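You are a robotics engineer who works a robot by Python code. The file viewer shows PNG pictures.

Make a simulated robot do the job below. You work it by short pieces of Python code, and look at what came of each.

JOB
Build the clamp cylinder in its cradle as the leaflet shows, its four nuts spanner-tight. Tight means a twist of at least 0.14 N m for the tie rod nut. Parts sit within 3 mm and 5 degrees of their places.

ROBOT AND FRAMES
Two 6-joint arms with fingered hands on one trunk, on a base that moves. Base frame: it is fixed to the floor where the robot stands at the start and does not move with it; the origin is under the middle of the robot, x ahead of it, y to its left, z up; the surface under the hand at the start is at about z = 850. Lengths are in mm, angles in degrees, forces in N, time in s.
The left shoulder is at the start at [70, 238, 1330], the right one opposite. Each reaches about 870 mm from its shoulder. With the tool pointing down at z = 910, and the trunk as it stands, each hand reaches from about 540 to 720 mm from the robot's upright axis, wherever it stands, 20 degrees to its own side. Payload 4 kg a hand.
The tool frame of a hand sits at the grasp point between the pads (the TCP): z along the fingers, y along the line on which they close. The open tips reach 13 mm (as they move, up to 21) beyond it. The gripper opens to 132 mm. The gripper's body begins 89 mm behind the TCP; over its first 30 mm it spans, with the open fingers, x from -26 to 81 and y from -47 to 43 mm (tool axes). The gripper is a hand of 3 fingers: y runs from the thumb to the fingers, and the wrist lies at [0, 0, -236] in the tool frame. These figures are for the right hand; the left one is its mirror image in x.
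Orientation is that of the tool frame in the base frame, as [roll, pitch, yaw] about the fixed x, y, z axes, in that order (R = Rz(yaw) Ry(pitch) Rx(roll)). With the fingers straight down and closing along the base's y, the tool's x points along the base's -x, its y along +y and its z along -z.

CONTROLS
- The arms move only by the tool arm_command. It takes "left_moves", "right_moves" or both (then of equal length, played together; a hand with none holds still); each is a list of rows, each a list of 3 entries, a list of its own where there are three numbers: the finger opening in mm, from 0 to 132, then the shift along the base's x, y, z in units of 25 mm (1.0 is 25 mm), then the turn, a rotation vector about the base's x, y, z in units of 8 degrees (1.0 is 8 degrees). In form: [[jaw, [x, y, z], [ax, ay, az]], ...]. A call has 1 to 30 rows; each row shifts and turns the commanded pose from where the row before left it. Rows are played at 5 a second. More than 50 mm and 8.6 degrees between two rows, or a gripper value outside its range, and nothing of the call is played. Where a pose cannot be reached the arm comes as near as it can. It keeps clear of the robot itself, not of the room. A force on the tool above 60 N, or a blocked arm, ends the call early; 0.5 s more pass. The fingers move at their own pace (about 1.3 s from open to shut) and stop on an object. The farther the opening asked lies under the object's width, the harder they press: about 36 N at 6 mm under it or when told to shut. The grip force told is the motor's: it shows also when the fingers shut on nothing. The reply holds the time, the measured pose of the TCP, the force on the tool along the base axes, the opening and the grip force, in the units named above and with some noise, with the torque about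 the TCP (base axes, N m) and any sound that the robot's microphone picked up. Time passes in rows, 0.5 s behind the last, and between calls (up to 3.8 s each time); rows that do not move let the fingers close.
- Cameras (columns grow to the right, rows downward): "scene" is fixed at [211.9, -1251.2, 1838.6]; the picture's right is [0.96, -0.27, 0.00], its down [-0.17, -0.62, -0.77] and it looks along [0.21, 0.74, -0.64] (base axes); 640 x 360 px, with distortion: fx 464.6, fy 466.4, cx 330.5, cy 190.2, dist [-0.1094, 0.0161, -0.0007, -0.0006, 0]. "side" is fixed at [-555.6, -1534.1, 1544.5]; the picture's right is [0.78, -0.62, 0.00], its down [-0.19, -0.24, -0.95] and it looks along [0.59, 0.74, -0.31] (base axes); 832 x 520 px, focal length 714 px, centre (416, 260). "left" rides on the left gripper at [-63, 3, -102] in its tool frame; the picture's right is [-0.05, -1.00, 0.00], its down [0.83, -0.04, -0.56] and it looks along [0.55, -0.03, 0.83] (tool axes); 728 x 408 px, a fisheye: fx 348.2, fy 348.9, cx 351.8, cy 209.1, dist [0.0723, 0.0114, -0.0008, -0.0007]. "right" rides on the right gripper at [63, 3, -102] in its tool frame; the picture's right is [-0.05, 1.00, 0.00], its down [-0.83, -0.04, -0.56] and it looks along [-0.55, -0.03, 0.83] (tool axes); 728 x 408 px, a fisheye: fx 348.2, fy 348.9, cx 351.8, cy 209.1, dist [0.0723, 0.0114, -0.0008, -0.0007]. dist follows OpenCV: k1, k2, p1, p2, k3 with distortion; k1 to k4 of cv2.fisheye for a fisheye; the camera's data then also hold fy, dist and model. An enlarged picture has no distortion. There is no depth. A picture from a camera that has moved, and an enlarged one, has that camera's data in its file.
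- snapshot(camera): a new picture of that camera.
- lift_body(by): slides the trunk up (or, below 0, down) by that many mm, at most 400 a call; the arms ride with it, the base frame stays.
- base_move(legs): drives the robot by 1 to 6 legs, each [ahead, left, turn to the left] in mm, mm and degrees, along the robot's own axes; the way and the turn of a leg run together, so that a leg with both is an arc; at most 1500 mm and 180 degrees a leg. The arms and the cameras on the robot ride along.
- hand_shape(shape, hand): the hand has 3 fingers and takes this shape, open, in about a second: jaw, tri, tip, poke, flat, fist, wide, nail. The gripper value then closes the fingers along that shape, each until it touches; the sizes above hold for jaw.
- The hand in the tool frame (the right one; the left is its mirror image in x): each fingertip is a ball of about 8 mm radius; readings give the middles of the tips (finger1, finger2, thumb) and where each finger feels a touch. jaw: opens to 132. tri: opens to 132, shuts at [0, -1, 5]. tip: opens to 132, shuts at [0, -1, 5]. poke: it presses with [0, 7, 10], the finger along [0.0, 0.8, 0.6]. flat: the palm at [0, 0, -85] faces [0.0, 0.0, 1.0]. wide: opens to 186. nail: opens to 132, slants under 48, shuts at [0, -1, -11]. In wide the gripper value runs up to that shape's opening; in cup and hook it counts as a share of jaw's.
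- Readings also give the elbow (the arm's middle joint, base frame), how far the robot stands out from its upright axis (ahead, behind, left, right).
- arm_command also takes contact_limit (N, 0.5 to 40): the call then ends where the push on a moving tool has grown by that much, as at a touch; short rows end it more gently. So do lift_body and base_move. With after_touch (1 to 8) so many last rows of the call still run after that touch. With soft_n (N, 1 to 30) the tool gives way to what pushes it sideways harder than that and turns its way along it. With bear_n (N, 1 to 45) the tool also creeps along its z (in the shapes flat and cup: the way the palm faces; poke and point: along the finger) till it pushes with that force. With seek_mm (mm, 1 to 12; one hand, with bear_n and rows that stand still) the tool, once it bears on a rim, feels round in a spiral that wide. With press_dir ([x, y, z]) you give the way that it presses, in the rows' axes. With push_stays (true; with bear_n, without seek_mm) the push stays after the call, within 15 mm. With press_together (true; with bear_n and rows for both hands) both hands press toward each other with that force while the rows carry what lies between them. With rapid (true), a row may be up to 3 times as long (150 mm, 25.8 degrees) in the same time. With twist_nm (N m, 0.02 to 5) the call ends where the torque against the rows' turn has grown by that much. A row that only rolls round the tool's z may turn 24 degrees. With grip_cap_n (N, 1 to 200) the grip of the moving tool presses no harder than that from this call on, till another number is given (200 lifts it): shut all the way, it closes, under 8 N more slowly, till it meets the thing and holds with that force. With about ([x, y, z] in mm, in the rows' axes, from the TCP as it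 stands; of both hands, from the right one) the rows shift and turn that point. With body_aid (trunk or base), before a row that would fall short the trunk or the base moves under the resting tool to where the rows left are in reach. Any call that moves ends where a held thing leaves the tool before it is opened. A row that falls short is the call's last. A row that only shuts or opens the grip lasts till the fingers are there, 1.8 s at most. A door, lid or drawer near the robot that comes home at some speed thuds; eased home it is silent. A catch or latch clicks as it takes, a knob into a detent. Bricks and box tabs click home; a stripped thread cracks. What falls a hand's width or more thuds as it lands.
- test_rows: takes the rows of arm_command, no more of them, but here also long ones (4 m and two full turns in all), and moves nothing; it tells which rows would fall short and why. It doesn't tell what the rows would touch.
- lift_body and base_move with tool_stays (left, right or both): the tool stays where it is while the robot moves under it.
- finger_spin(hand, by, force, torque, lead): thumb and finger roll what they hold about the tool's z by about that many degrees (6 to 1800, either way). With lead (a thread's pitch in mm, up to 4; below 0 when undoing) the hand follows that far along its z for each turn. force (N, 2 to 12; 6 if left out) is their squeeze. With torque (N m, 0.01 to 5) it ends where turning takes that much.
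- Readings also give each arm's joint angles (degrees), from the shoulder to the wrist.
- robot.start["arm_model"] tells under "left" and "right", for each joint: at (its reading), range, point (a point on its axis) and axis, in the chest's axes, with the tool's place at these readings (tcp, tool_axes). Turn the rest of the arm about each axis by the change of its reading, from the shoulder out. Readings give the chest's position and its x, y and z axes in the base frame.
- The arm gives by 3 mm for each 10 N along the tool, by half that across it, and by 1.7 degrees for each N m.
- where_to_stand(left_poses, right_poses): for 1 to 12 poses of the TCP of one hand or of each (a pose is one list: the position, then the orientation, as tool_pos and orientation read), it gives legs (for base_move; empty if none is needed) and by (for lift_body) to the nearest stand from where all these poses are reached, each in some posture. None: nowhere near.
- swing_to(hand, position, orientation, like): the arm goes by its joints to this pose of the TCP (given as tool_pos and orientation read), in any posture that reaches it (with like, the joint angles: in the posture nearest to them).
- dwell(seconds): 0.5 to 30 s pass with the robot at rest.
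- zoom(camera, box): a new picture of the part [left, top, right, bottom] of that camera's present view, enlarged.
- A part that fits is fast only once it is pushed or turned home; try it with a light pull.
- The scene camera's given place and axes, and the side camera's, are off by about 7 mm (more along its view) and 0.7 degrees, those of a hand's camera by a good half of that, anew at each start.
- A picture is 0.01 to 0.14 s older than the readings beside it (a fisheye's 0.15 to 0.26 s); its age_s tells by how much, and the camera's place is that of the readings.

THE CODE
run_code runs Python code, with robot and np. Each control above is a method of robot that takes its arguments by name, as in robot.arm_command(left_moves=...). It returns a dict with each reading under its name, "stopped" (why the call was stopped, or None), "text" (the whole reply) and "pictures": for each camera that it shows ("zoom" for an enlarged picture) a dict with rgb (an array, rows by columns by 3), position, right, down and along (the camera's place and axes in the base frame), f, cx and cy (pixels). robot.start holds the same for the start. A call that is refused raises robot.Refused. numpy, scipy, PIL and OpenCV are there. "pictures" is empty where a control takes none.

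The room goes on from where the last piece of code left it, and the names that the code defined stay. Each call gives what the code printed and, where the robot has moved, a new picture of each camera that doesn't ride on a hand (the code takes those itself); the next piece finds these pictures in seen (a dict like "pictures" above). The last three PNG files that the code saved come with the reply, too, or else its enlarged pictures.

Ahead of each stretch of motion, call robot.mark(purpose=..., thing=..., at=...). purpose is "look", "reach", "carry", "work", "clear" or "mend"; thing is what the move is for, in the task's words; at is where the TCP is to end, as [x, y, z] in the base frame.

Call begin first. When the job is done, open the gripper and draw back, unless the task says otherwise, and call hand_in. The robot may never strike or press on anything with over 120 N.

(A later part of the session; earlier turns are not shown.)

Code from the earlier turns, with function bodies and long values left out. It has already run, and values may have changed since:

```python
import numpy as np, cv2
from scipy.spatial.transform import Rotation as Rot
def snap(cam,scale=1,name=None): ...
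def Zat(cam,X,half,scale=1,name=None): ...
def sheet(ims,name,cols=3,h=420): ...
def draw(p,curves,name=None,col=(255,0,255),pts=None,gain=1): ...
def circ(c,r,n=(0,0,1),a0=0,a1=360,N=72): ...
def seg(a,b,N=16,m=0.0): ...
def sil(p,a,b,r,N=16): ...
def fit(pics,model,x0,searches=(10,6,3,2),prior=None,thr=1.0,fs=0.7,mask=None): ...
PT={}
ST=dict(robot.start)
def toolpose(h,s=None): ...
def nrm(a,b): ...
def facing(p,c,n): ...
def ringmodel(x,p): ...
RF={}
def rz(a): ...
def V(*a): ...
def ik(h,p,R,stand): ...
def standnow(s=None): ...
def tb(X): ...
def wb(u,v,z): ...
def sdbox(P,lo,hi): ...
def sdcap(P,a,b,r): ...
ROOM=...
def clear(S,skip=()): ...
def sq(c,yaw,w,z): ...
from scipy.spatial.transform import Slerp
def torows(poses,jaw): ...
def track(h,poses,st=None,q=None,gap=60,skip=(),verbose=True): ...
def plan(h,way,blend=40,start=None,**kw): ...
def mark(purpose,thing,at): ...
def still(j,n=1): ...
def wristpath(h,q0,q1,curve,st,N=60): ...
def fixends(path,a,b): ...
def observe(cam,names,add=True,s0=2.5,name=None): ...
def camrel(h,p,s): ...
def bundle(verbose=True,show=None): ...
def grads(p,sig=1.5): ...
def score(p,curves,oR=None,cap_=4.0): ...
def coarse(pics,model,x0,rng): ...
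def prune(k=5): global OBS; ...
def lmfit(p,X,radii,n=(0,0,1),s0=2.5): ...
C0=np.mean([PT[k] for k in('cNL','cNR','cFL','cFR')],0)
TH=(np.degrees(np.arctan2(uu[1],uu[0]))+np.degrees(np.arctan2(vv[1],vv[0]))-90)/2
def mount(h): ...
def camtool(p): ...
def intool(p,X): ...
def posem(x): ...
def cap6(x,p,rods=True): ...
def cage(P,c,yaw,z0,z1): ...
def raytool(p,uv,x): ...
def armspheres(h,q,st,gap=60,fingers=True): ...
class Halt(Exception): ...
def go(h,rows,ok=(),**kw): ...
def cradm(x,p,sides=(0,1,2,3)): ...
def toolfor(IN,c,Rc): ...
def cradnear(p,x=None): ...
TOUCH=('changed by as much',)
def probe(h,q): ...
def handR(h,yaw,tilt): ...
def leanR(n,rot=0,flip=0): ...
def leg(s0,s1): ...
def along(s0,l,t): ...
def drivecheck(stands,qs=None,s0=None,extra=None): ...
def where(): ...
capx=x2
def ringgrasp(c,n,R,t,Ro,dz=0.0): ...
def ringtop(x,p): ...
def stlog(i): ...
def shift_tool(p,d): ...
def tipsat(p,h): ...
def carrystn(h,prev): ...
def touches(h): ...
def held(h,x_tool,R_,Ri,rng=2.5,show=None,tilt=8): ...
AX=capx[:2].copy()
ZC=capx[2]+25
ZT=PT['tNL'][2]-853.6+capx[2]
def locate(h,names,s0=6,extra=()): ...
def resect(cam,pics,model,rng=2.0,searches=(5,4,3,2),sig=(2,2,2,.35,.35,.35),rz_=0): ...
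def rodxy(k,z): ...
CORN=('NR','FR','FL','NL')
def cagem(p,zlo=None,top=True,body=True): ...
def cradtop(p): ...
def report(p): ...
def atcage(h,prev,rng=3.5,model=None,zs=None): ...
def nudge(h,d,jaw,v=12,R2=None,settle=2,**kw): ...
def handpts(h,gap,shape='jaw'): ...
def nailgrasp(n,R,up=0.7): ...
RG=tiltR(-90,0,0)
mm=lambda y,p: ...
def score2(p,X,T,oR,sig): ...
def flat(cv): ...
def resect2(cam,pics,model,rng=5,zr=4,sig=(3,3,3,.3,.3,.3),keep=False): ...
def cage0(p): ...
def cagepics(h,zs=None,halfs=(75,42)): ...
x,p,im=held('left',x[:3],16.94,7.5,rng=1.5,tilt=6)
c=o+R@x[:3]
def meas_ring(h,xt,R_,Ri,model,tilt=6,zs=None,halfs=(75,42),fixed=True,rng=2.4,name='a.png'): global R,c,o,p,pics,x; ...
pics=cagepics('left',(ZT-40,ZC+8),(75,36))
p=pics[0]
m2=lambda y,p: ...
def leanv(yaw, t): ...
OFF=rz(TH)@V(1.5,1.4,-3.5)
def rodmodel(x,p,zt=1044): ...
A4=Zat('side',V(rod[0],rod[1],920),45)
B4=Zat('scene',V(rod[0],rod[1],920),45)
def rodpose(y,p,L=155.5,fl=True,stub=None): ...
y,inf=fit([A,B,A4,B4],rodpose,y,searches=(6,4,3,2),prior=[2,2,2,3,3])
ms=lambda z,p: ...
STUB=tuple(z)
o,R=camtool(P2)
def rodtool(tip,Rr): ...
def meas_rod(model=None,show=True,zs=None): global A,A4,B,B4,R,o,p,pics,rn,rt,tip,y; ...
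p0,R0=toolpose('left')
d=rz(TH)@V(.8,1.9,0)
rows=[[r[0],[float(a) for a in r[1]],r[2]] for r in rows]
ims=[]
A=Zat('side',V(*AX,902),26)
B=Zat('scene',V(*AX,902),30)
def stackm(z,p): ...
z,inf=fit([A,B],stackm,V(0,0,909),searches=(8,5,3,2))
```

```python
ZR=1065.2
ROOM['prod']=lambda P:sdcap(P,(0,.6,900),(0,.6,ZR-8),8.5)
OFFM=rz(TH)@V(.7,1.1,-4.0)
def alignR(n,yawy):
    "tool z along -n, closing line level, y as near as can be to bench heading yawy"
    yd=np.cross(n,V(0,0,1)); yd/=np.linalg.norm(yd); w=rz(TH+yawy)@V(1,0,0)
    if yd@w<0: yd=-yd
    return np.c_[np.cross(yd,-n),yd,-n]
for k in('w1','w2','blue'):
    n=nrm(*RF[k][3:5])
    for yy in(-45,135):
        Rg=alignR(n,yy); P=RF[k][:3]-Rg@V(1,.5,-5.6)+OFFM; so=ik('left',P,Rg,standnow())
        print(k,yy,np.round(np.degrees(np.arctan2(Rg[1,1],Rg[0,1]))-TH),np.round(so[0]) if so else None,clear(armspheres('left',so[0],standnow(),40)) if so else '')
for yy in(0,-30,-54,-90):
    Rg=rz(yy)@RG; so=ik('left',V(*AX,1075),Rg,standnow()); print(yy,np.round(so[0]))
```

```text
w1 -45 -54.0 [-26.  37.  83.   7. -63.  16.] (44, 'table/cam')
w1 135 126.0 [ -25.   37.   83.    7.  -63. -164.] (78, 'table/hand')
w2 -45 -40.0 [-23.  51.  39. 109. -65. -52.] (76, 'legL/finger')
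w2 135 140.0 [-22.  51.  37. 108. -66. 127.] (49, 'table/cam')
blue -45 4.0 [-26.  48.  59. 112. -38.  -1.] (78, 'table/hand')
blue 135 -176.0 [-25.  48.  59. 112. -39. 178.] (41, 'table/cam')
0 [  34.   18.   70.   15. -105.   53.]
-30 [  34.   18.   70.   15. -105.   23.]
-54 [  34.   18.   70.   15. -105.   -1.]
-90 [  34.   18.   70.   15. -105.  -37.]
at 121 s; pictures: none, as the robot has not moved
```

```python
def toring(k,Rg,thing,via,gap=40,pre=13,top=-5.6,jaw0=None,**kw):
    n=-Rg[:,2]; P=RF[k][:3]-Rg@V(1,.5,top)+OFFM
    ps=plan('left',via+[(P+n*70,Rg),(P+n*pre,Rg)],**kw)
    track('left',ps,gap=gap,skip=('cage','prod')); mark('reach',thing,P)
    j0=jaw0 or gap
    go('left',torows(ps,np.r_[j0,j0,j0,np.full(len(ps)-4,gap)])+still(gap,2))
def ringintool(k,R_,Ri,guess,rng=4,name='d.png',tilt=4):
    global x,p
    snap('left'); x,p,im=held('left',guess,R_,Ri,rng=rng,tilt=tilt)
    A=Zat('side',RF[k][:3],50); sheet([im,A],name,2,440); return x
p0,R0=toolpose('left'); RW=alignR(nrm(*RF['w1'][3:5]),-45)
toring('w1',RW,'first white ring',[(p0+V(0,0,52),R0),(wb(-20,150,1075),Slerp([0,1],Rot.from_matrix([R0,RW]))(.4).as_matrix())],jaw0=30,blend=[20,70,30],v=34,acc=.3)
ringintool('w1',19.25,8.3,V(1,.5,7.4))
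```

```text
18 rows; q min [ -32.   17.   72.    7. -110.   18.] max [ 29.  44. 107.  23. -66.  54.] end [-27.  38.  87.   7. -66.  18.] margin 4.8 max step 6.0 clear (56, 'table/cam')
t=125.8 left tb=[  0.64 397.15 875.7 ] pos=[279.7, 225.2, 875.7] ori=[179.7, -28.8, 48.3] F=[-1.0, -0.4, -0.2] T=[-0.01, -0.01, 0.01] gap=37.6 grip=0.1 q=[-28.  39.  88.   8. -66.  18.]
   stopped: None | left_mean force: [0.04, 0.14, -0.06] | right_mean force: [0.06, 0.16, -0.11] | left joints allow a turn about the tool's z of: [190.0, -150.0]
  held ring (tool): [-0.96  1.64  7.82  0.22  0.77] med 0.25
at 126 s; pictures: scene, side, d.png
```

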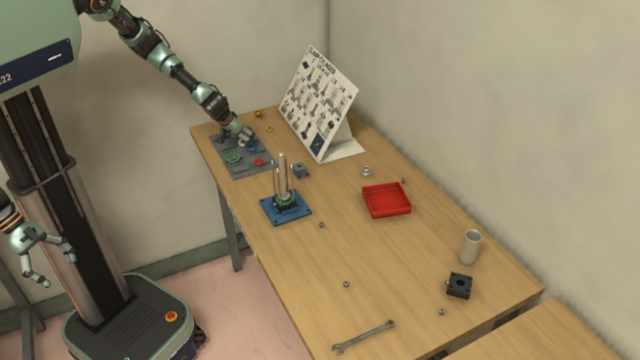

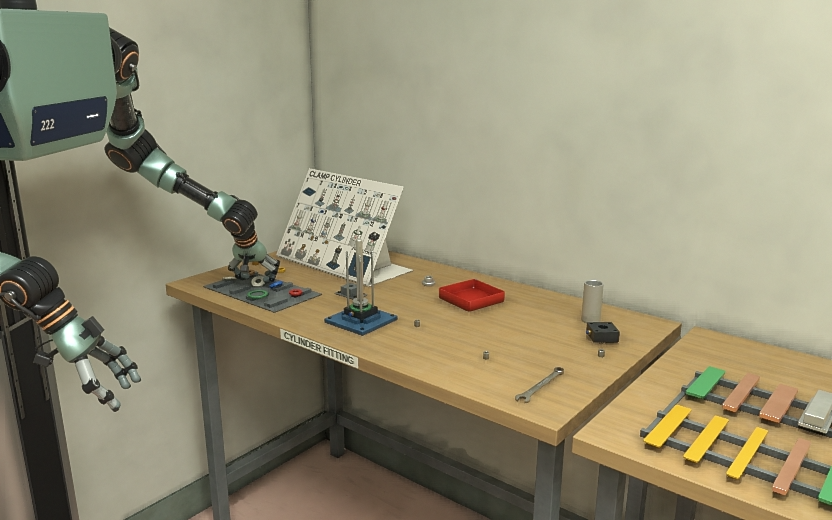

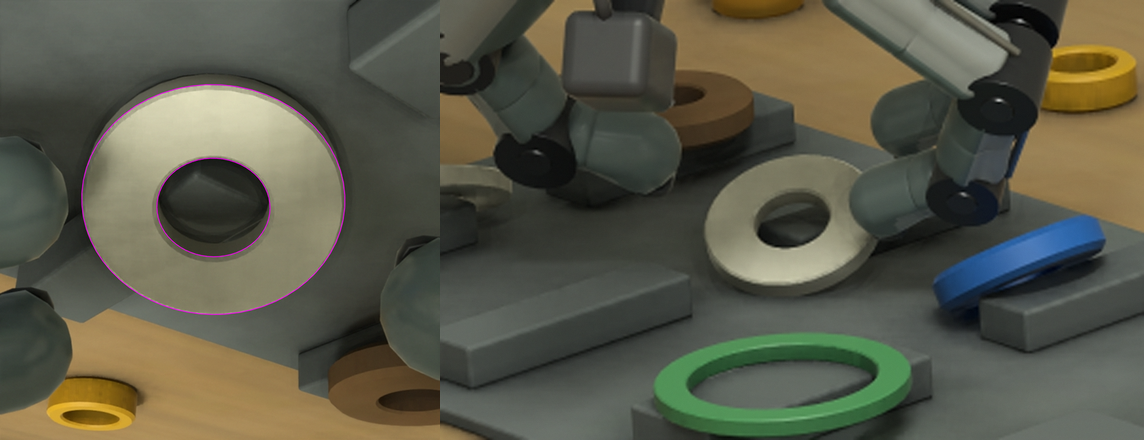

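```python
RIBS=[(-92,-33,463,478),(-92,-33,388,403),(-92,-33,308,333),(-3,58,240,255),(-3,58,314,329),(-3,58,389,404),(-3,58,463,477)]
def nailpts(gap):
    S=[]
    for x_,sg,e in((12,1,0),(-12,1,0),(0,-1,1.5)):
        yt=gap/2+8+e; K=np.array([(yt,-11.,8.1),(yt+20.6,-19.5,8.5),(yt*.6+45.6,-50,9.5)])
        for t in np.linspace(0,2,13):
            a,b,r=[np.interp(t,range(3),K[:,k]) for k in range(3)]; S.append((x_,sg*a,b,r))
        for dx in(-8.5,-4,0,4,8.5):
            for an in np.radians(np.arange(0,360,30)): S.append((x_+dx*(1.15 if e else 1),sg*(yt+20.6+7.7*np.cos(an)),-19.5+7.7*np.sin(an),1))
        for dx in(-4.5,0,4.5):
            for dy in(-4,0,4): S.append((x_+dx,sg*(yt+dy),-3.3,.7))
    return np.array(S)
def sdring(P,k):
    c=RF[k]; n=nrm(c[3],c[4]); D=P-(c[:3]-n*c[7]/2); h=D@n; r=np.linalg.norm(D-h[:,None]*n,axis=1); Ro=19.25 if k=='blue' else c[5]
    d=np.c_[np.abs(r-(Ro+c[6])/2)-(Ro-c[6])/2,np.abs(h)-c[7]/2]; return np.linalg.norm(np.maximum(d,0),axis=1)+np.minimum(d.max(1),0)
def matclear(Pt,Rg,gap,others):
    S=nailpts(gap); P=S[:,:3]@Rg.T+Pt; Pb=(P-V(C0[0],C0[1],0))@rz(TH); out={'mat':(P[:,2]-857.2-S[:,3]).min(),'rib':min((sdbox(Pb,(a,c,850),(b,d,868.3))-S[:,3]).min() for a,b,c,d in RIBS)}
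    for k in others: out[k]=(sdring(P,k)-S[:,3]).min()
    return {k:round(float(v),1) for k,v in out.items()}
n=nrm(*RF['w1'][3:5])
for a in(-40,-30,-20,-10,0,10,20,30):
    Rg=Rot.from_rotvec(n*a,degrees=True).as_matrix()@RW; Pt=RF['w1'][:3]-Rg@V(1,.5,-5.6)
    print(a,[matclear(Pt,Rg,g,('blue','brown','w2','g1')) for g in(38,29)])
```

```text
-40 [{'mat': -5.4, 'rib': 4.4, 'blue': -4.9, 'brown': 27.3, 'w2': 25.0, 'g1': 8.7}, {'mat': -4.0, 'rib': 6.0, 'blue': -1.9, 'brown': 28.9, 'w2': 27.0, 'g1': 10.0}]
-30 [{'mat': -4.1, 'rib': 6.1, 'blue': -4.2, 'brown': 28.3, 'w2': 19.3, 'g1': 17.7}, {'mat': -3.0, 'rib': 7.4, 'blue': -2.5, 'brown': 29.8, 'w2': 22.3, 'g1': 18.3}]
-20 [{'mat': -2.4, 'rib': 4.5, 'blue': -7.3, 'brown': 31.9, 'w2': 17.4, 'g1': 27.8}, {'mat': -1.7, 'rib': 5.7, 'blue': -4.2, 'brown': 33.1, 'w2': 21.4, 'g1': 27.7}]
-10 [{'mat': -0.3, 'rib': 6.6, 'blue': -4.5, 'brown': 37.5, 'w2': 18.3, 'g1': 38.0}, {'mat': 0.1, 'rib': 4.5, 'blue': -4.7, 'brown': 38.3, 'w2': 22.3, 'g1': 37.4}]
0 [{'mat': 2.1, 'rib': 6.1, 'blue': -3.4, 'brown': 44.2, 'w2': 17.7, 'g1': 47.0}, {'mat': 2.1, 'rib': 3.5, 'blue': -2.4, 'brown': 44.2, 'w2': 21.6, 'g1': 46.0}]
10 [{'mat': 4.1, 'rib': 5.4, 'blue': 0.2, 'brown': 51.2, 'w2': 20.1, 'g1': 54.7}, {'mat': 3.7, 'rib': 4.1, 'blue': 1.7, 'brown': 51.0, 'w2': 23.3, 'g1': 53.1}]
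20 [{'mat': 2.6, 'rib': 4.4, 'blue': 5.8, 'brown': 56.0, 'w2': 26.4, 'g1': 60.7}, {'mat': 3.4, 'rib': 4.0, 'blue': 6.7, 'brown': 56.0, 'w2': 28.5, 'g1': 59.3}]
30 [{'mat': 0.3, 'rib': -1.2, 'blue': 12.1, 'brown': 55.8, 'w2': 34.9, 'g1': 58.8}, {'mat': 1.4, 'rib': -1.8, 'blue': 12.2, 'brown': 54.0, 'w2': 35.9, 'g1': 57.7}]
at 126 s; pictures: none, as the robot has not moved
```

```python
def finalring(k,R_,Ri,a,gap,top=-5.6,thing='ring',xy=(1,.5)):
    p0,R0=toolpose('left'); c=p0+R0@x[:3]; n=-R0@nrm(x[3],x[4])
    Rg=Rot.from_rotvec(n*a,degrees=True).as_matrix()@R0; P=c-Rg@V(*xy,top)
    ps=plan('left',[(P+n*7,Rg),(P,Rg)] if abs(a)>3 else [(P,Rg)],blend=3,v=7,w=7,acc=.4)
    go('left',torows(ps,gap)+still(gap,2))
    return ringintool(k,R_,Ri,V(*xy,top),rng=2.5)
finalring('w1',19.25,8.3,17,37)
```

```text
t=127.8 left tb=[  6.78 398.04 860.3 ] pos=[285.5, 227.4, 860.3] ori=[170.7, -27.6, 67.4] F=[1.1, 0.0, 0.6] T=[-0.02, 0.0, 0.01] gap=36.6 grip=0.0 q=[-25.  37.  83.   6. -64.  33.]
   stopped: None | left_mean force: [0.22, 1.11, 0.93] | left_touch: [-, -, [-8.4, -32.6, -13.6]] | right_mean force: [-0.42, -0.24, 0.03] | left joints allow a turn about the tool's z of: [200.0, -130.0]
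  held ring (tool): [ 1.97 -1.83 -8.03 -5.48  0.09] med 0.34
at 128 s; pictures: scene, side, d.png
```

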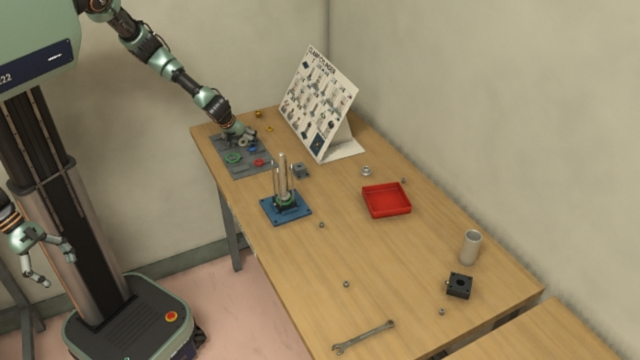

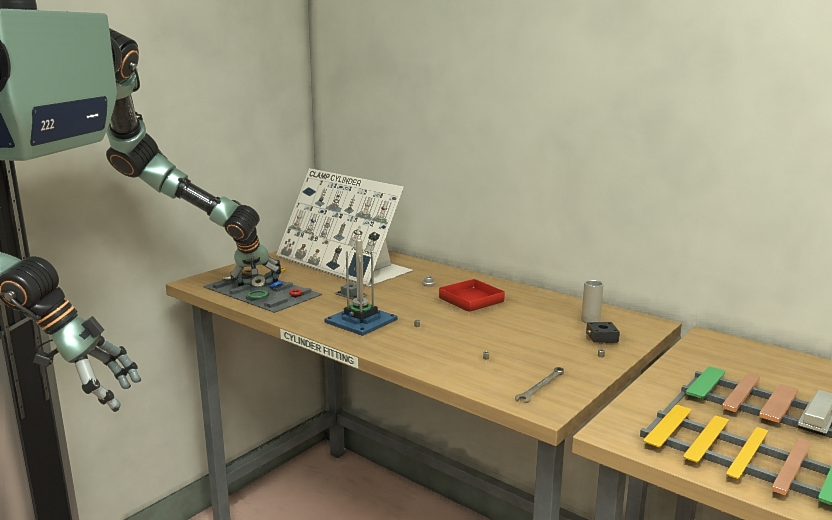

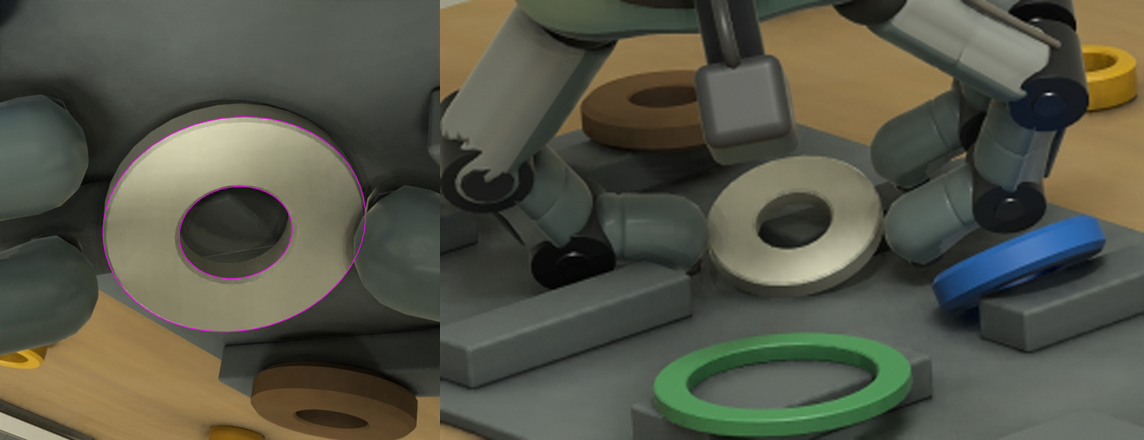

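```python
p0,R0=toolpose('left'); print('touch',tb(p0-OFFM+R0@V(-8.4,-32.6,-13.6)),'tool z',rz(-TH)@R0[:,2],'n',rz(-TH)@nrm(*RF['w1'][3:5]))
print('ring by readings',(RF['w1'][:3]+OFFM-p0)@R0)
r=robot.test_rows(left_moves=still(37)); print(r['text'],[k for k in r]); print(np.array(ST['left_fingertips'])@R0.T+p0)
A=Zat('side',RF['w1'][:3],38);B=Zat('scene',RF['w1'][:3],38)
z,inf=fit([A,B],ringmodel,RF['w1'],searches=(5,3,2),prior=[3,3,3,5,5,.01,.01,.01]); print(z,RF['w1'],inf['med'])
x,p,im=held('left',V(1,-1,-7),19.25,8.3,rng=2.5,tilt=.3)
sheet([im,draw(A,ringmodel(z,A)),draw(B,ringmodel(z,B))],'d.png',3,400)
```

```text
touch [-28.49 407.52 867.63] tool z [ 0.4   0.28 -0.87] n [-0.39 -0.28  0.88]
ring by readings [ 0.97 -2.1  -6.89]
every row is in reach
left fingertips at the last pose, as now bent (base frame): [[300.0, 201.0, 867.0], [307.0, 221.0, 879.0], [255.0, 235.0, 865.0]] ['stopped', 'text', 'every row is in reach', 'left fingertips at the last pose, as now bent (base frame)', 'pictures']
[[302.74 202.36 867.03]
 [308.34 221.51 879.17]
 [257.73 235.84 865.81]]
[281.5  225.17 870.37  22.42 -18.82  19.17   8.29   4.01] [281.29 225.43 870.48  21.49 -19.32  19.26   8.29   4.01] 0.27711387679017474
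  held ring (tool): [ 1.95 -1.84 -8.09 -5.44  0.07] med 0.3
at 128 s; pictures: scene, side, d.png
```

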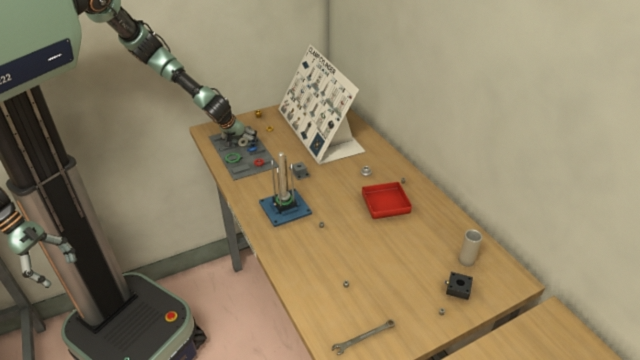

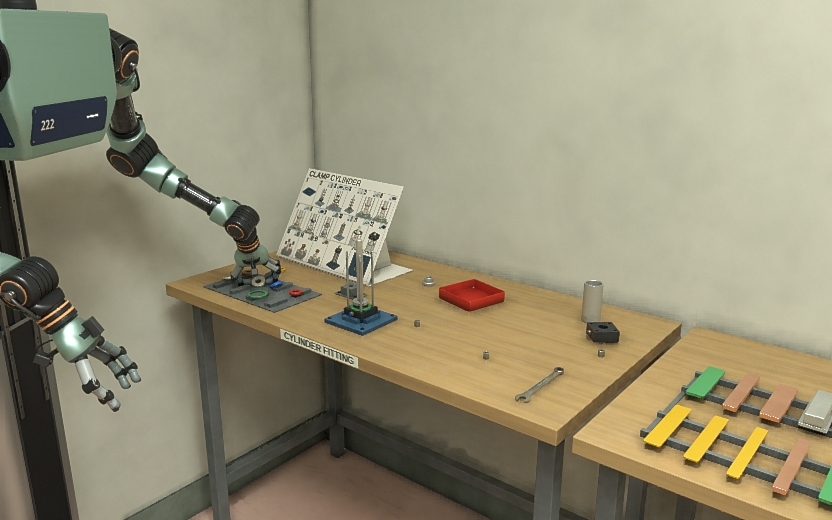

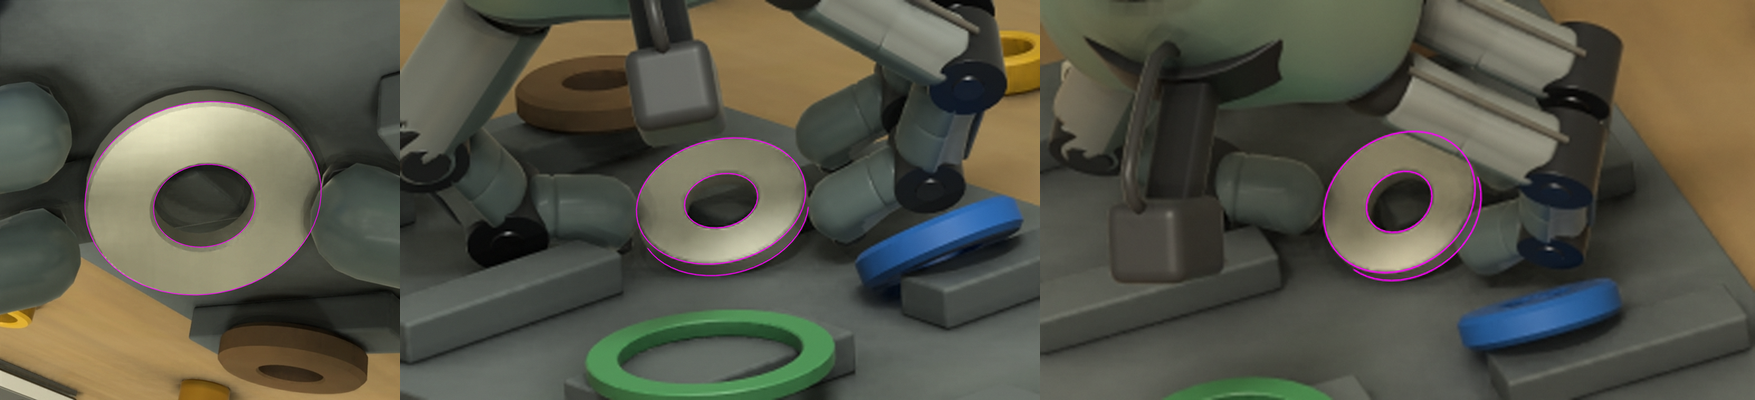

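```python
def cmdpose(h):
    r=robot.test_rows(**{h+'_moves':still(max(0,min(132,ST[h+'_finger_gap'])))}); F=np.array(r[h+' fingertips at the last pose, as now bent (base frame)'],float); p0,R0=toolpose(h)
    return (F-np.array(ST[h+'_fingertips'])@R0.T).mean(0)
p0,R0=toolpose('left'); print('cmd-meas',rz(-TH)@(cmdpose('left')-p0))
nudge('left',R0@V(0,-.3,-1.3),34,v=2,settle=2)
print('cmd-meas',rz(-TH)@(cmdpose('left')-toolpose('left')[0]))
ringintool('w1',19.25,8.3,V(1,-.5,-6),rng=2.5)
```

```text
cmd-meas [-2.41 -0.39 -0.33]
t=128.9 left tb=[  4.69 398.3  862.  ] pos=[283.4, 227.2, 862.0] ori=[170.7, -27.7, 67.3] F=[2.3, 0.2, 1.0] T=[-0.01, 0.08, -0.06] gap=33.3 grip=0.1 q=[-25.  37.  84.   6. -64.  33.]
   stopped: None | left_mean force: [1.76, 1.57, 1.27] | left_touch: [-, -, [-7.3, -33.2, -12.2]] | right_mean force: [-0.21, -0.3, 0.03] | left joints allow a turn about the tool's z of: [200.0, -130.0]
cmd-meas [-0.65 -0.32 -1.69]
  held ring (tool): [ 0.94  1.11 -6.26  2.59  0.25] med 0.29
at 129 s; pictures: scene, side, d.png
```

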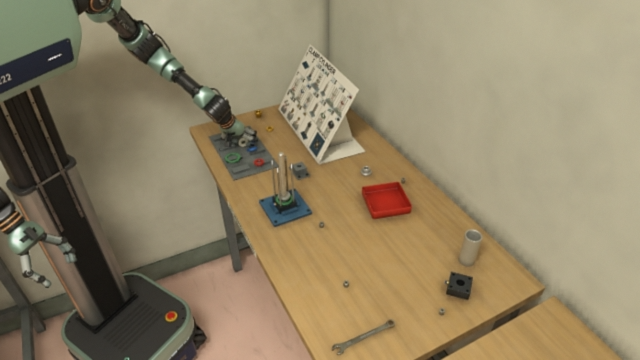

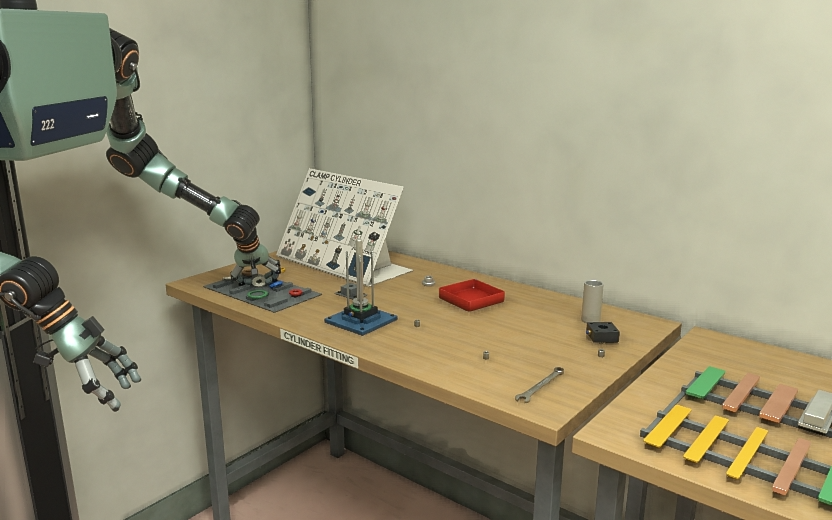

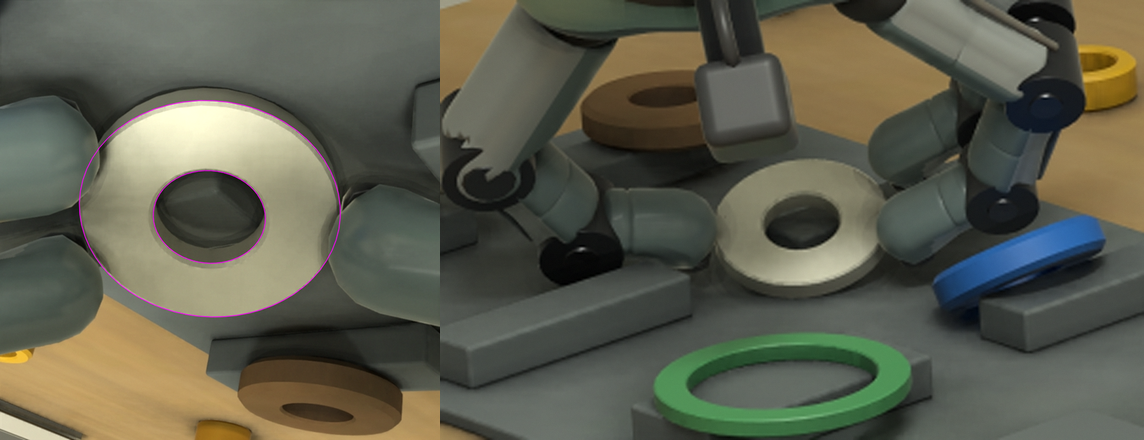

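```python
go('left',still(18,3),grip_cap_n=5)
print(ST['left_touch'],ST['left_fingertips'])
ringintool('w1',19.25,8.3,V(1,.5,-6),rng=2.5)
```

```text
t=130.1 left tb=[  4.17 398.72 861.3 ] pos=[282.8, 227.5, 861.3] ori=[170.7, -27.7, 67.3] F=[0.2, 2.3, 2.4] T=[0.05, 0.12, -0.07] gap=29.9 grip=5.2 q=[-25.  37.  84.   6. -64.  34.]
   stopped: None | left_mean force: [1.0, 1.86, 1.93] | left_touch: [[-6.9, 17.9, -2.7], [6.8, 18.9, -3.0], [-2.3, -24.0, -7.8]] | right_mean force: [0.0, 0.07, 0.07] | left joints allow a turn about the tool's z of: [200.0, -130.0]
[[-6.9, 17.9, -2.7], [6.8, 18.9, -3.0], [-2.3, -24.0, -7.8]] [[-12.6, 22.0, -11.1], [12.2, 22.3, -11.3], [0.4, -25.3, -12.2]]
  held ring (tool): [ 1.22  0.52 -6.02  1.94 -0.76] med 0.34
at 130 s; pictures: scene, side, d.png
```

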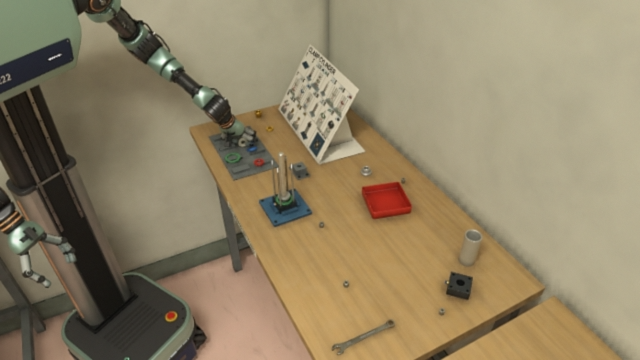

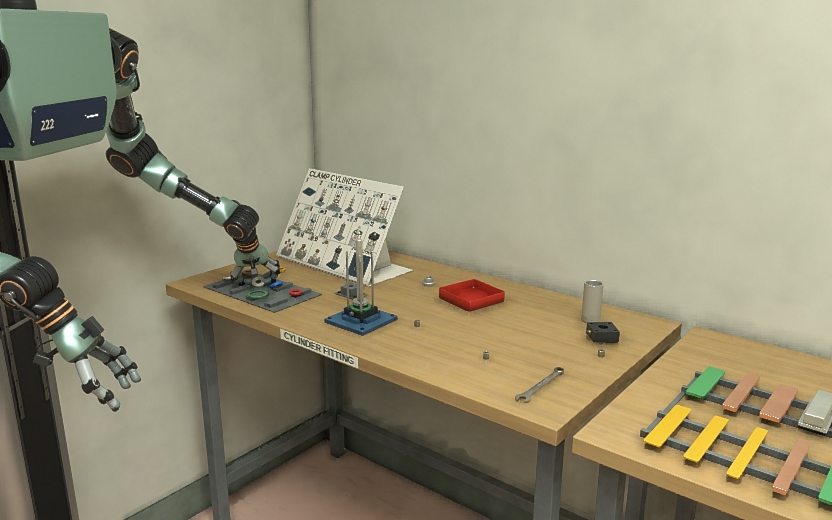

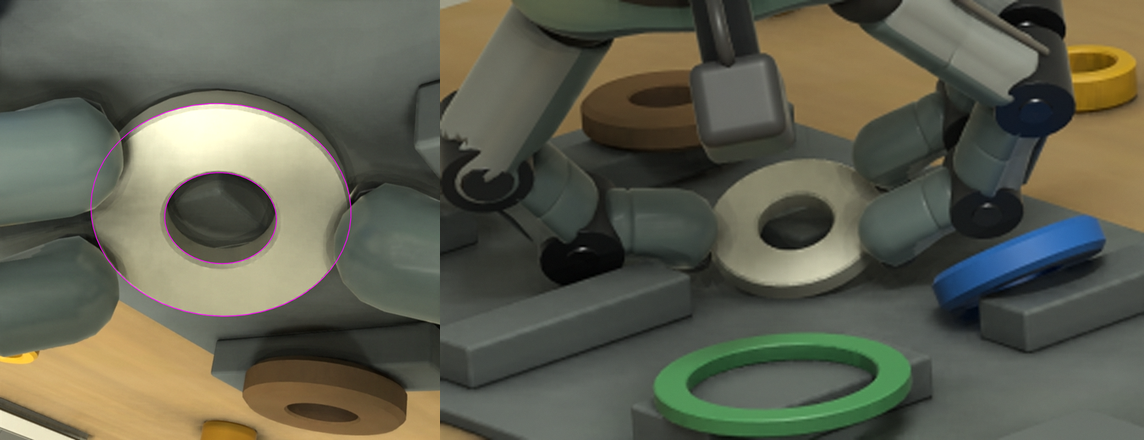

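```python
STACK=[909.5]
def asm(p,zs=None):
    zs=zs or STACK[-1]
    cv=[]
    for k in CORN: cv+=sil(p,rodxy(k,ZC+25),rodxy(k,ZT-20),2.73,16)+[circ(rodxy(k,ZT),1.75,N=14)]
    T=sq(AX,capx[5],59.8,ZC); cv+=[seg(T[i],T[(i+1)%4],14,.05) for i in range(4)]
    return cv+[circ(PT[k],4.2,N=16) for k in('cNL','cNR','cFL','cFR')]+[circ(V(*AX,ZC+3.2),26.5,N=40)]
def carryring(thing,t,Rp=RG,lift=None,jaw=18,clr=7,via=(-10,170,1100),v=32):
    p0,R0=toolpose('left'); n=-R0[:,2]; lift=(n+V(0,0,1))/2*22 if lift is None else lift
    tgt=V(*AX,ZR+clr+t)-Rp@x[:3]+OFF
    ps=plan('left',[(p0+lift,R0),(wb(*via),Slerp([0,1],Rot.from_matrix([R0,Rp]))(.8).as_matrix()),(tgt+V(0,0,16),Rp),(tgt,Rp)],blend=[12,80,15],v=v,acc=.22,vend=.15)
    track('left',ps,gap=30,skip=('cage','prod')); mark('carry',thing,tgt)
    go('left',torows(ps,jaw)+still(jaw,2)); print(ST['left_touch'])
def ring_vs_rod(R_,Ri,t,name='d.png',h='left',resect_=True):
    "ring centre and piston rod in the hand camera and in the fixed cameras"
    global x,p,o,R,c,ring_n,rodtop,pics
    pprev=p; snap(h); carrystn(h,pprev); pics=cagepics(h,(ZT-40,ZC+30),(80,45)); resect2(h,pics,asm,rng=4,zr=4,keep=False if h=='left' and 0 else True)
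    x,p,im=held(h,x[:3],R_,Ri,rng=1.5,tilt=6); o,R=report(p); c=o+R@x[:3]; ring_n=-R@nrm(x[3],x[4])
    A=Zat('side',V(*AX,ZR-3),36); B=Zat('scene',V(*AX,ZR-3),36); P1=Zat(h,V(*AX,ZR-45),40)
    zt=min(ZR-3,c[2]-t-14)
    rm=lambda z,q:sil(q,V(z[0],z[1],zt),V(z[0]+(AX[0]-z[0])*.3,z[1]+(AX[1]-z[1])*.3,zt-45),8,30)
    z,inf=fit([A,B,P1],rm,V(*AX),searches=(6,4,3,2),prior=[2,2]); rodtop=z
    m2=lambda y,q:[circ(y[:3],R_,nrm(y[3],y[4])),circ(y[:3],Ri,nrm(y[3],y[4]))]
    y,inf=fit([A,B],m2,np.r_[c,np.degrees(-ring_n[1]),np.degrees(ring_n[0])],searches=(5,4,3,2),prior=[2,2,2,5,5])
    print('  rod - axis',(rz(-TH)@V(*(z-AX),0))[:2],'| ring - rod: hand',rz(-TH)@(c-V(*z,ZR)),'fixed',rz(-TH)@(y[:3]-V(*z,ZR)),'| tilt deg',np.degrees(rz(-TH)@ring_n)[:2],np.degrees(rz(-TH)@nrm(*y[3:]))[:2])
    sheet([draw(pics[0],asm(pics[0])),draw(P1,rm(z,P1)),im]+[draw(q,rm(z,q)+m2(y,q)) for q in(A,B)],name,3,360)
    return c-V(*z,ZR),y[:3]-V(*z,ZR)
carryring('first white ring',4)
e1,e2=ring_vs_rod(19.25,8.3,4)
```

```text
21 rows; q min [ -28.   18.   69.    6. -112.   33.] max [ 34.  49. 104.  39. -63.  57.] end [  34.   18.   69.   15. -103.   53.] margin 3.4 max step 5.9 clear (46, 'table/cam')
t=135.8 left tb=[   0.93   -1.06 1067.4 ] pos=[366.2, -163.5, 1067.4] ori=[179.9, 0.0, 102.4] F=[0.2, -0.1, -0.2] T=[-0.04, -0.01, 0.01] gap=29.5 grip=3.8 q=[  33.   18.   70.   15. -104.   53.]
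   stopped: None | left_mean force: [-0.06, -0.2, -0.06] | left_touch: [[-7.5, 16.3, -2.9], [7.4, 17.8, -3.5], [4.3, -18.7, -4.8]] | right_mean force: [-0.02, 0.01, -0.06] | left joints allow a turn about the tool's z of: [220.0, -110.0]
[[-7.5, 16.3, -2.9], [7.4, 17.8, -3.5], [4.3, -18.7, -4.8]]
  station [ 2.81  0.71 -3.07  0.04 -0.08 -0.21] med 0.53
  held ring (tool): [ 1.42  0.3  -5.49  1.19 -0.78] med 0.35
  tool by camera tb [  -1.61   -1.94 1069.38] [179.64   0.05  90.17] reading tb [   0.93   -1.06 1067.4 ]
  rod - axis [-0.18 -0.31] | ring - rod: hand [-1.19 -0.78  9.67] fixed [-1.16 -0.51 10.05] | tilt deg [0.82 0.83] [0.94 0.84]
at 136 s; pictures: scene, side, d.png
```

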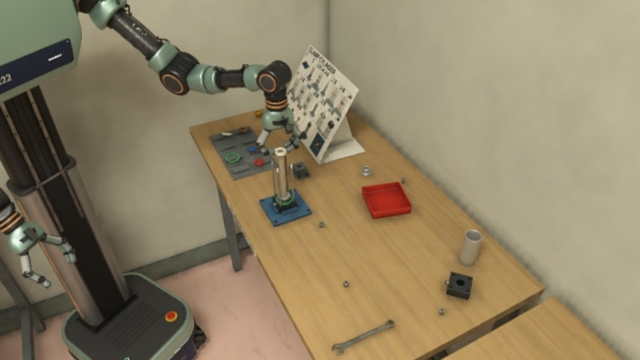

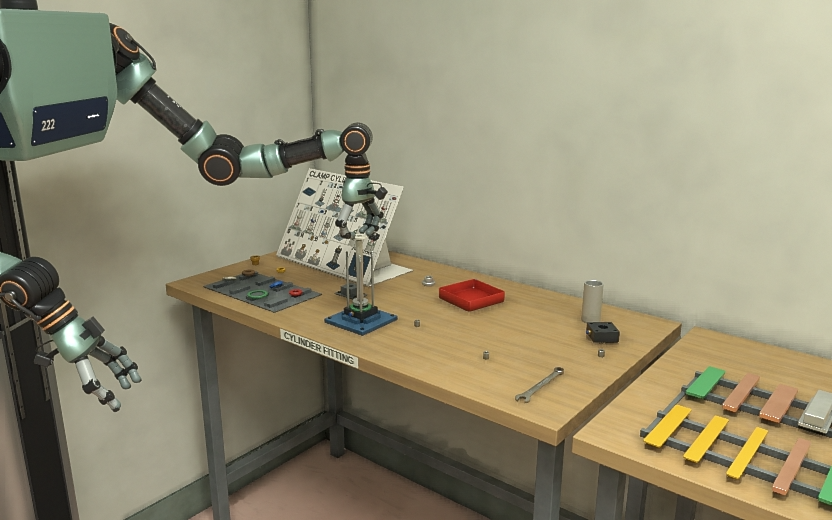

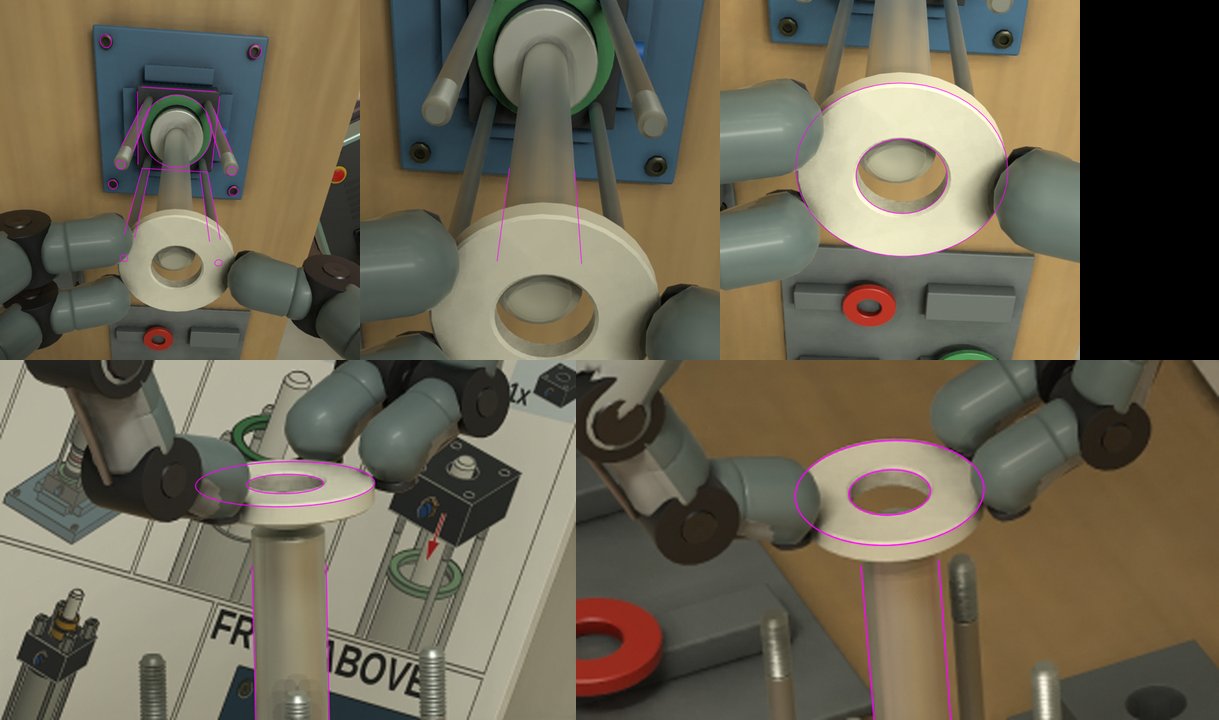

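```python
def slide_on(e,zend=1046.0,jaw=18,thing='ring',h='left',lim=3):
    p0,R0=toolpose(h); res=cmdpose(h)-p0; print('  cmd-meas',rz(-TH)@res)
    d=-e-0.6*res; d[2]=0; dz=zend-(ZR+e[2])-res[2]; mark('carry',thing,p0+d+V(0,0,dz))
    st_=[d*.6+V(0,0,-1),d*.4+V(0,0,-2),V(0,0,-2.5),V(0,0,-3),V(0,0,-3.5)]; rest=dz+12; n=int(np.ceil(-rest/5)); st_+=[V(0,0,rest/n)]*n
    go(h,[[jaw,[float(a) for a in s_/25],[0,0,0]] for s_ in st_],contact_limit=lim); print(ST[h+'_touch'])
slide_on((e1+e2)/2,thing='first white ring')
A=Zat('side',V(*AX,1045),36); B=Zat('scene',V(*AX,1045),36); sheet([A,B],'d.png',2,360)
```

```text
cmd-meas [ 0.47  0.73 -1.61]
t=138.0 left tb=[   1.08   -0.38 1037.4 ] pos=[366.2, -162.8, 1037.4] ori=[179.9, 0.0, 102.4] F=[0.4, 0.5, 1.0] T=[-0.05, -0.02, -0.03] gap=29.5 grip=3.4 q=[  33.   17.   66.   14. -100.   52.]
   stopped: None | left_touch: [[-6.4, 16.0, -3.0], [6.6, 17.7, -3.3], [2.8, -18.8, -4.8]] | left joints allow a turn about the tool's z of: [220.0, -120.0]
[[-6.4, 16.0, -3.0], [6.6, 17.7, -3.3], [2.8, -18.8, -4.8]]
at 138 s; pictures: scene, side, d.png
```

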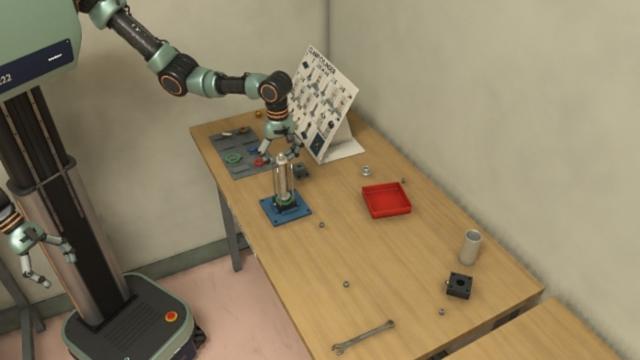

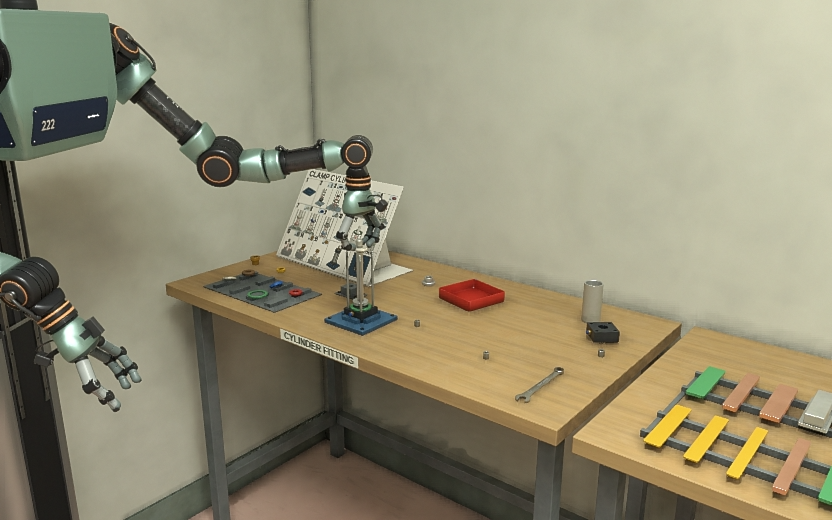

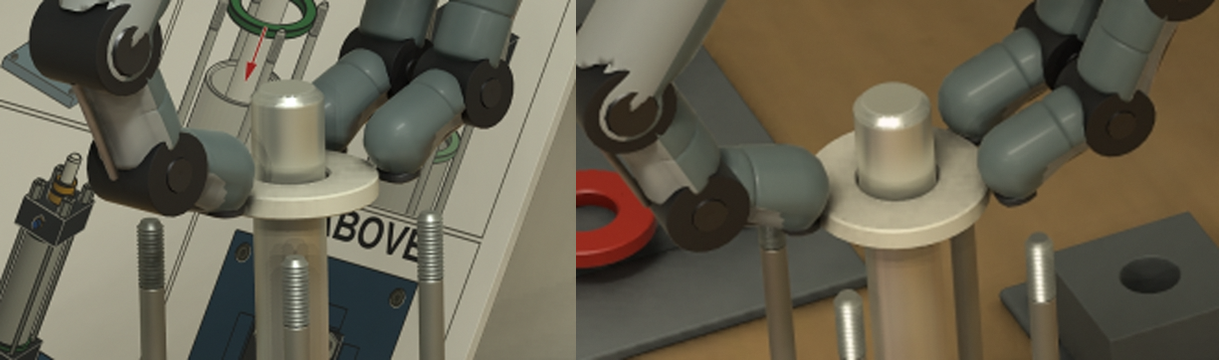

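```python
def stacktop(R_,zg,name='e.png'):
    A=Zat('side',V(*AX,zg-8),32); B=Zat('scene',V(*AX,zg-8),36)
    def m(z,p):
        c=V(*AX,z[0]); a=facing(p,c,V(0,0,1)); return [circ(c,R_,a0=a-140,a1=a+140,N=48)]
    z=coarse([A,B],m,[zg],{0:(1.5,.25)}); z,inf=fit([A,B],m,z,searches=(3,2)); print('  stack top',z,'med',round(inf['med'],2))
    sheet([draw(q,m(z,q),gain=1.4) for q in(A,B)],name,2,400); return float(z[0])
mark('clear','first white ring',toolpose('left')[0]); go('left',still(38,2))
STACK.append(stacktop(19.25,913.5))
print(matclear(RF['red'][:3]-RG@V(1,.5,-5.6),RG,38,('blue','g1')))
```

```text
t=139.4 left tb=[   1.04   -0.57 1037.6 ] pos=[366.2, -163.0, 1037.6] ori=[179.9, 0.0, 102.4] F=[-0.2, 0.1, -0.6] T=[0.0, 0.02, -0.03] gap=35.6 grip=0.0 q=[  33.   17.   66.   14. -100.   52.]
   stopped: None | left_mean force: [0.2, -0.09, -0.02] | right_mean force: [0.1, 0.1, 0.31] | left joints allow a turn about the tool's z of: [220.0, -120.0] | heard: thud
  stack top [913.58] med 0.56
{'mat': 12.0, 'rib': 0.9, 'blue': 52.7, 'g1': 37.0}
at 139 s; pictures: scene, side, e.png
```

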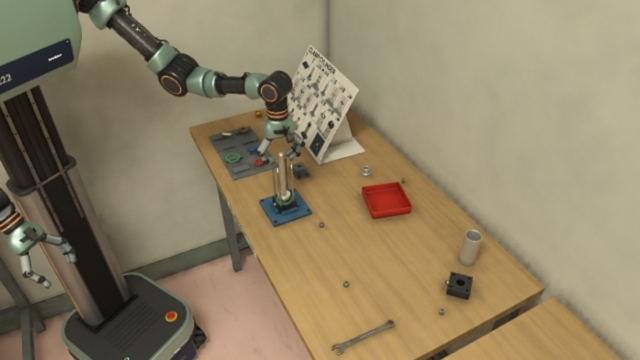

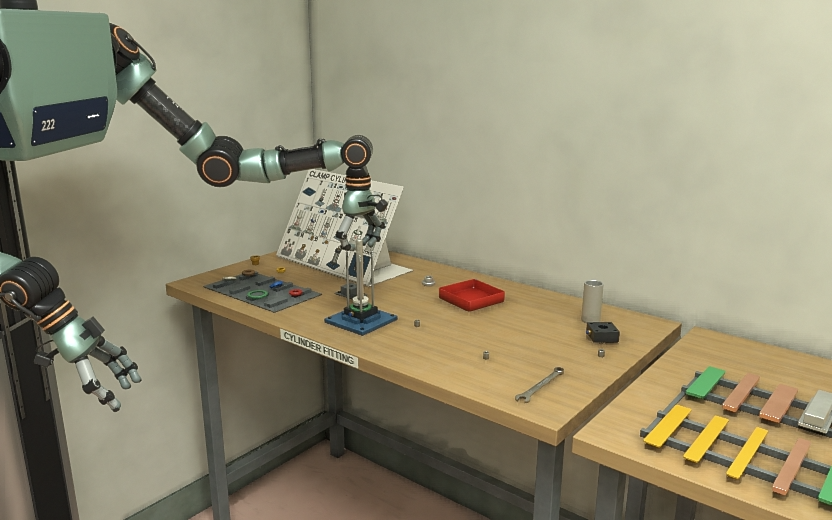

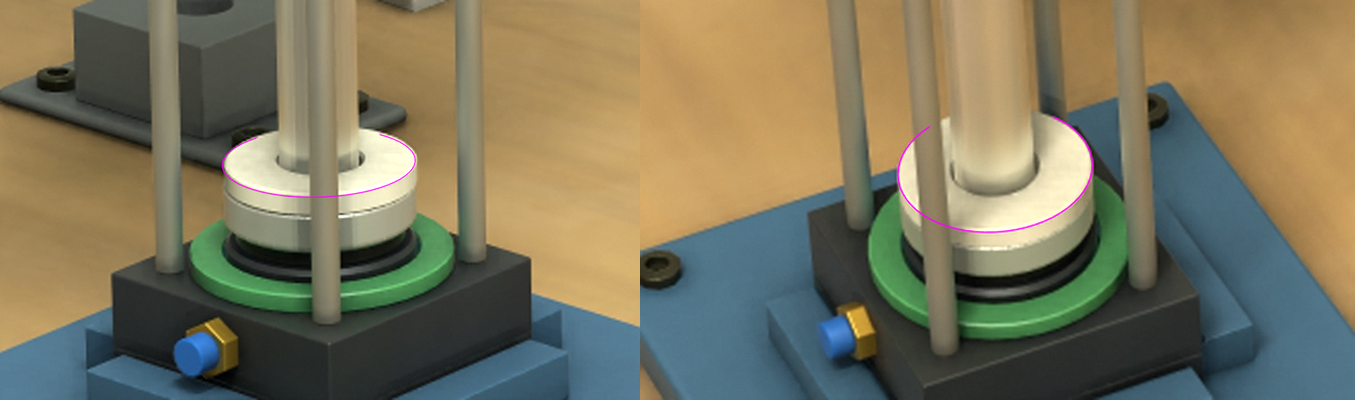

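```python
p0,R0=toolpose('left')
toring('red',RG,'red ring',[(p0+V(0,0,50),RG),(wb(5,130,1060),RG)],gap=38,jaw0=38,blend=[20,60,30],v=34,acc=.3,vend=.15)
ringintool('red',18.0,8.3,V(1,.5,7.4)); print('cmd-meas (tool)',(cmdpose('left')-toolpose('left')[0])@toolpose('left')[1])
```

```text
16 rows; q min [  -7.   17.   64.   14. -107.   47.] max [ 34.  44.  90.  45. -71.  59.] end [ -3.  37.  70.  39. -71.  47.] margin 7.8 max step 5.6 clear (56, 'holder/finger')
t=143.2 left tb=[ 11.99 248.77 876.  ] pos=[322.9, 82.8, 876.0] ori=[-179.9, 0.1, 102.6] F=[-0.4, 0.5, 0.4] T=[0.03, 0.0, 0.0] gap=35.6 grip=0.1 q=[ -3.  37.  70.  40. -71.  47.]
   stopped: None | left_mean force: [0.5, 0.13, -0.19] | right_mean force: [0.3, 0.34, 0.27] | left joints allow a turn about the tool's z of: [220.0, -120.0]
  held ring (tool): [ 2.74 -0.74  7.66  0.31 -0.03] med 0.37
cmd-meas (tool) [ 0.19 -1.04 -0.01]
at 143 s; pictures: scene, side, d.png
```

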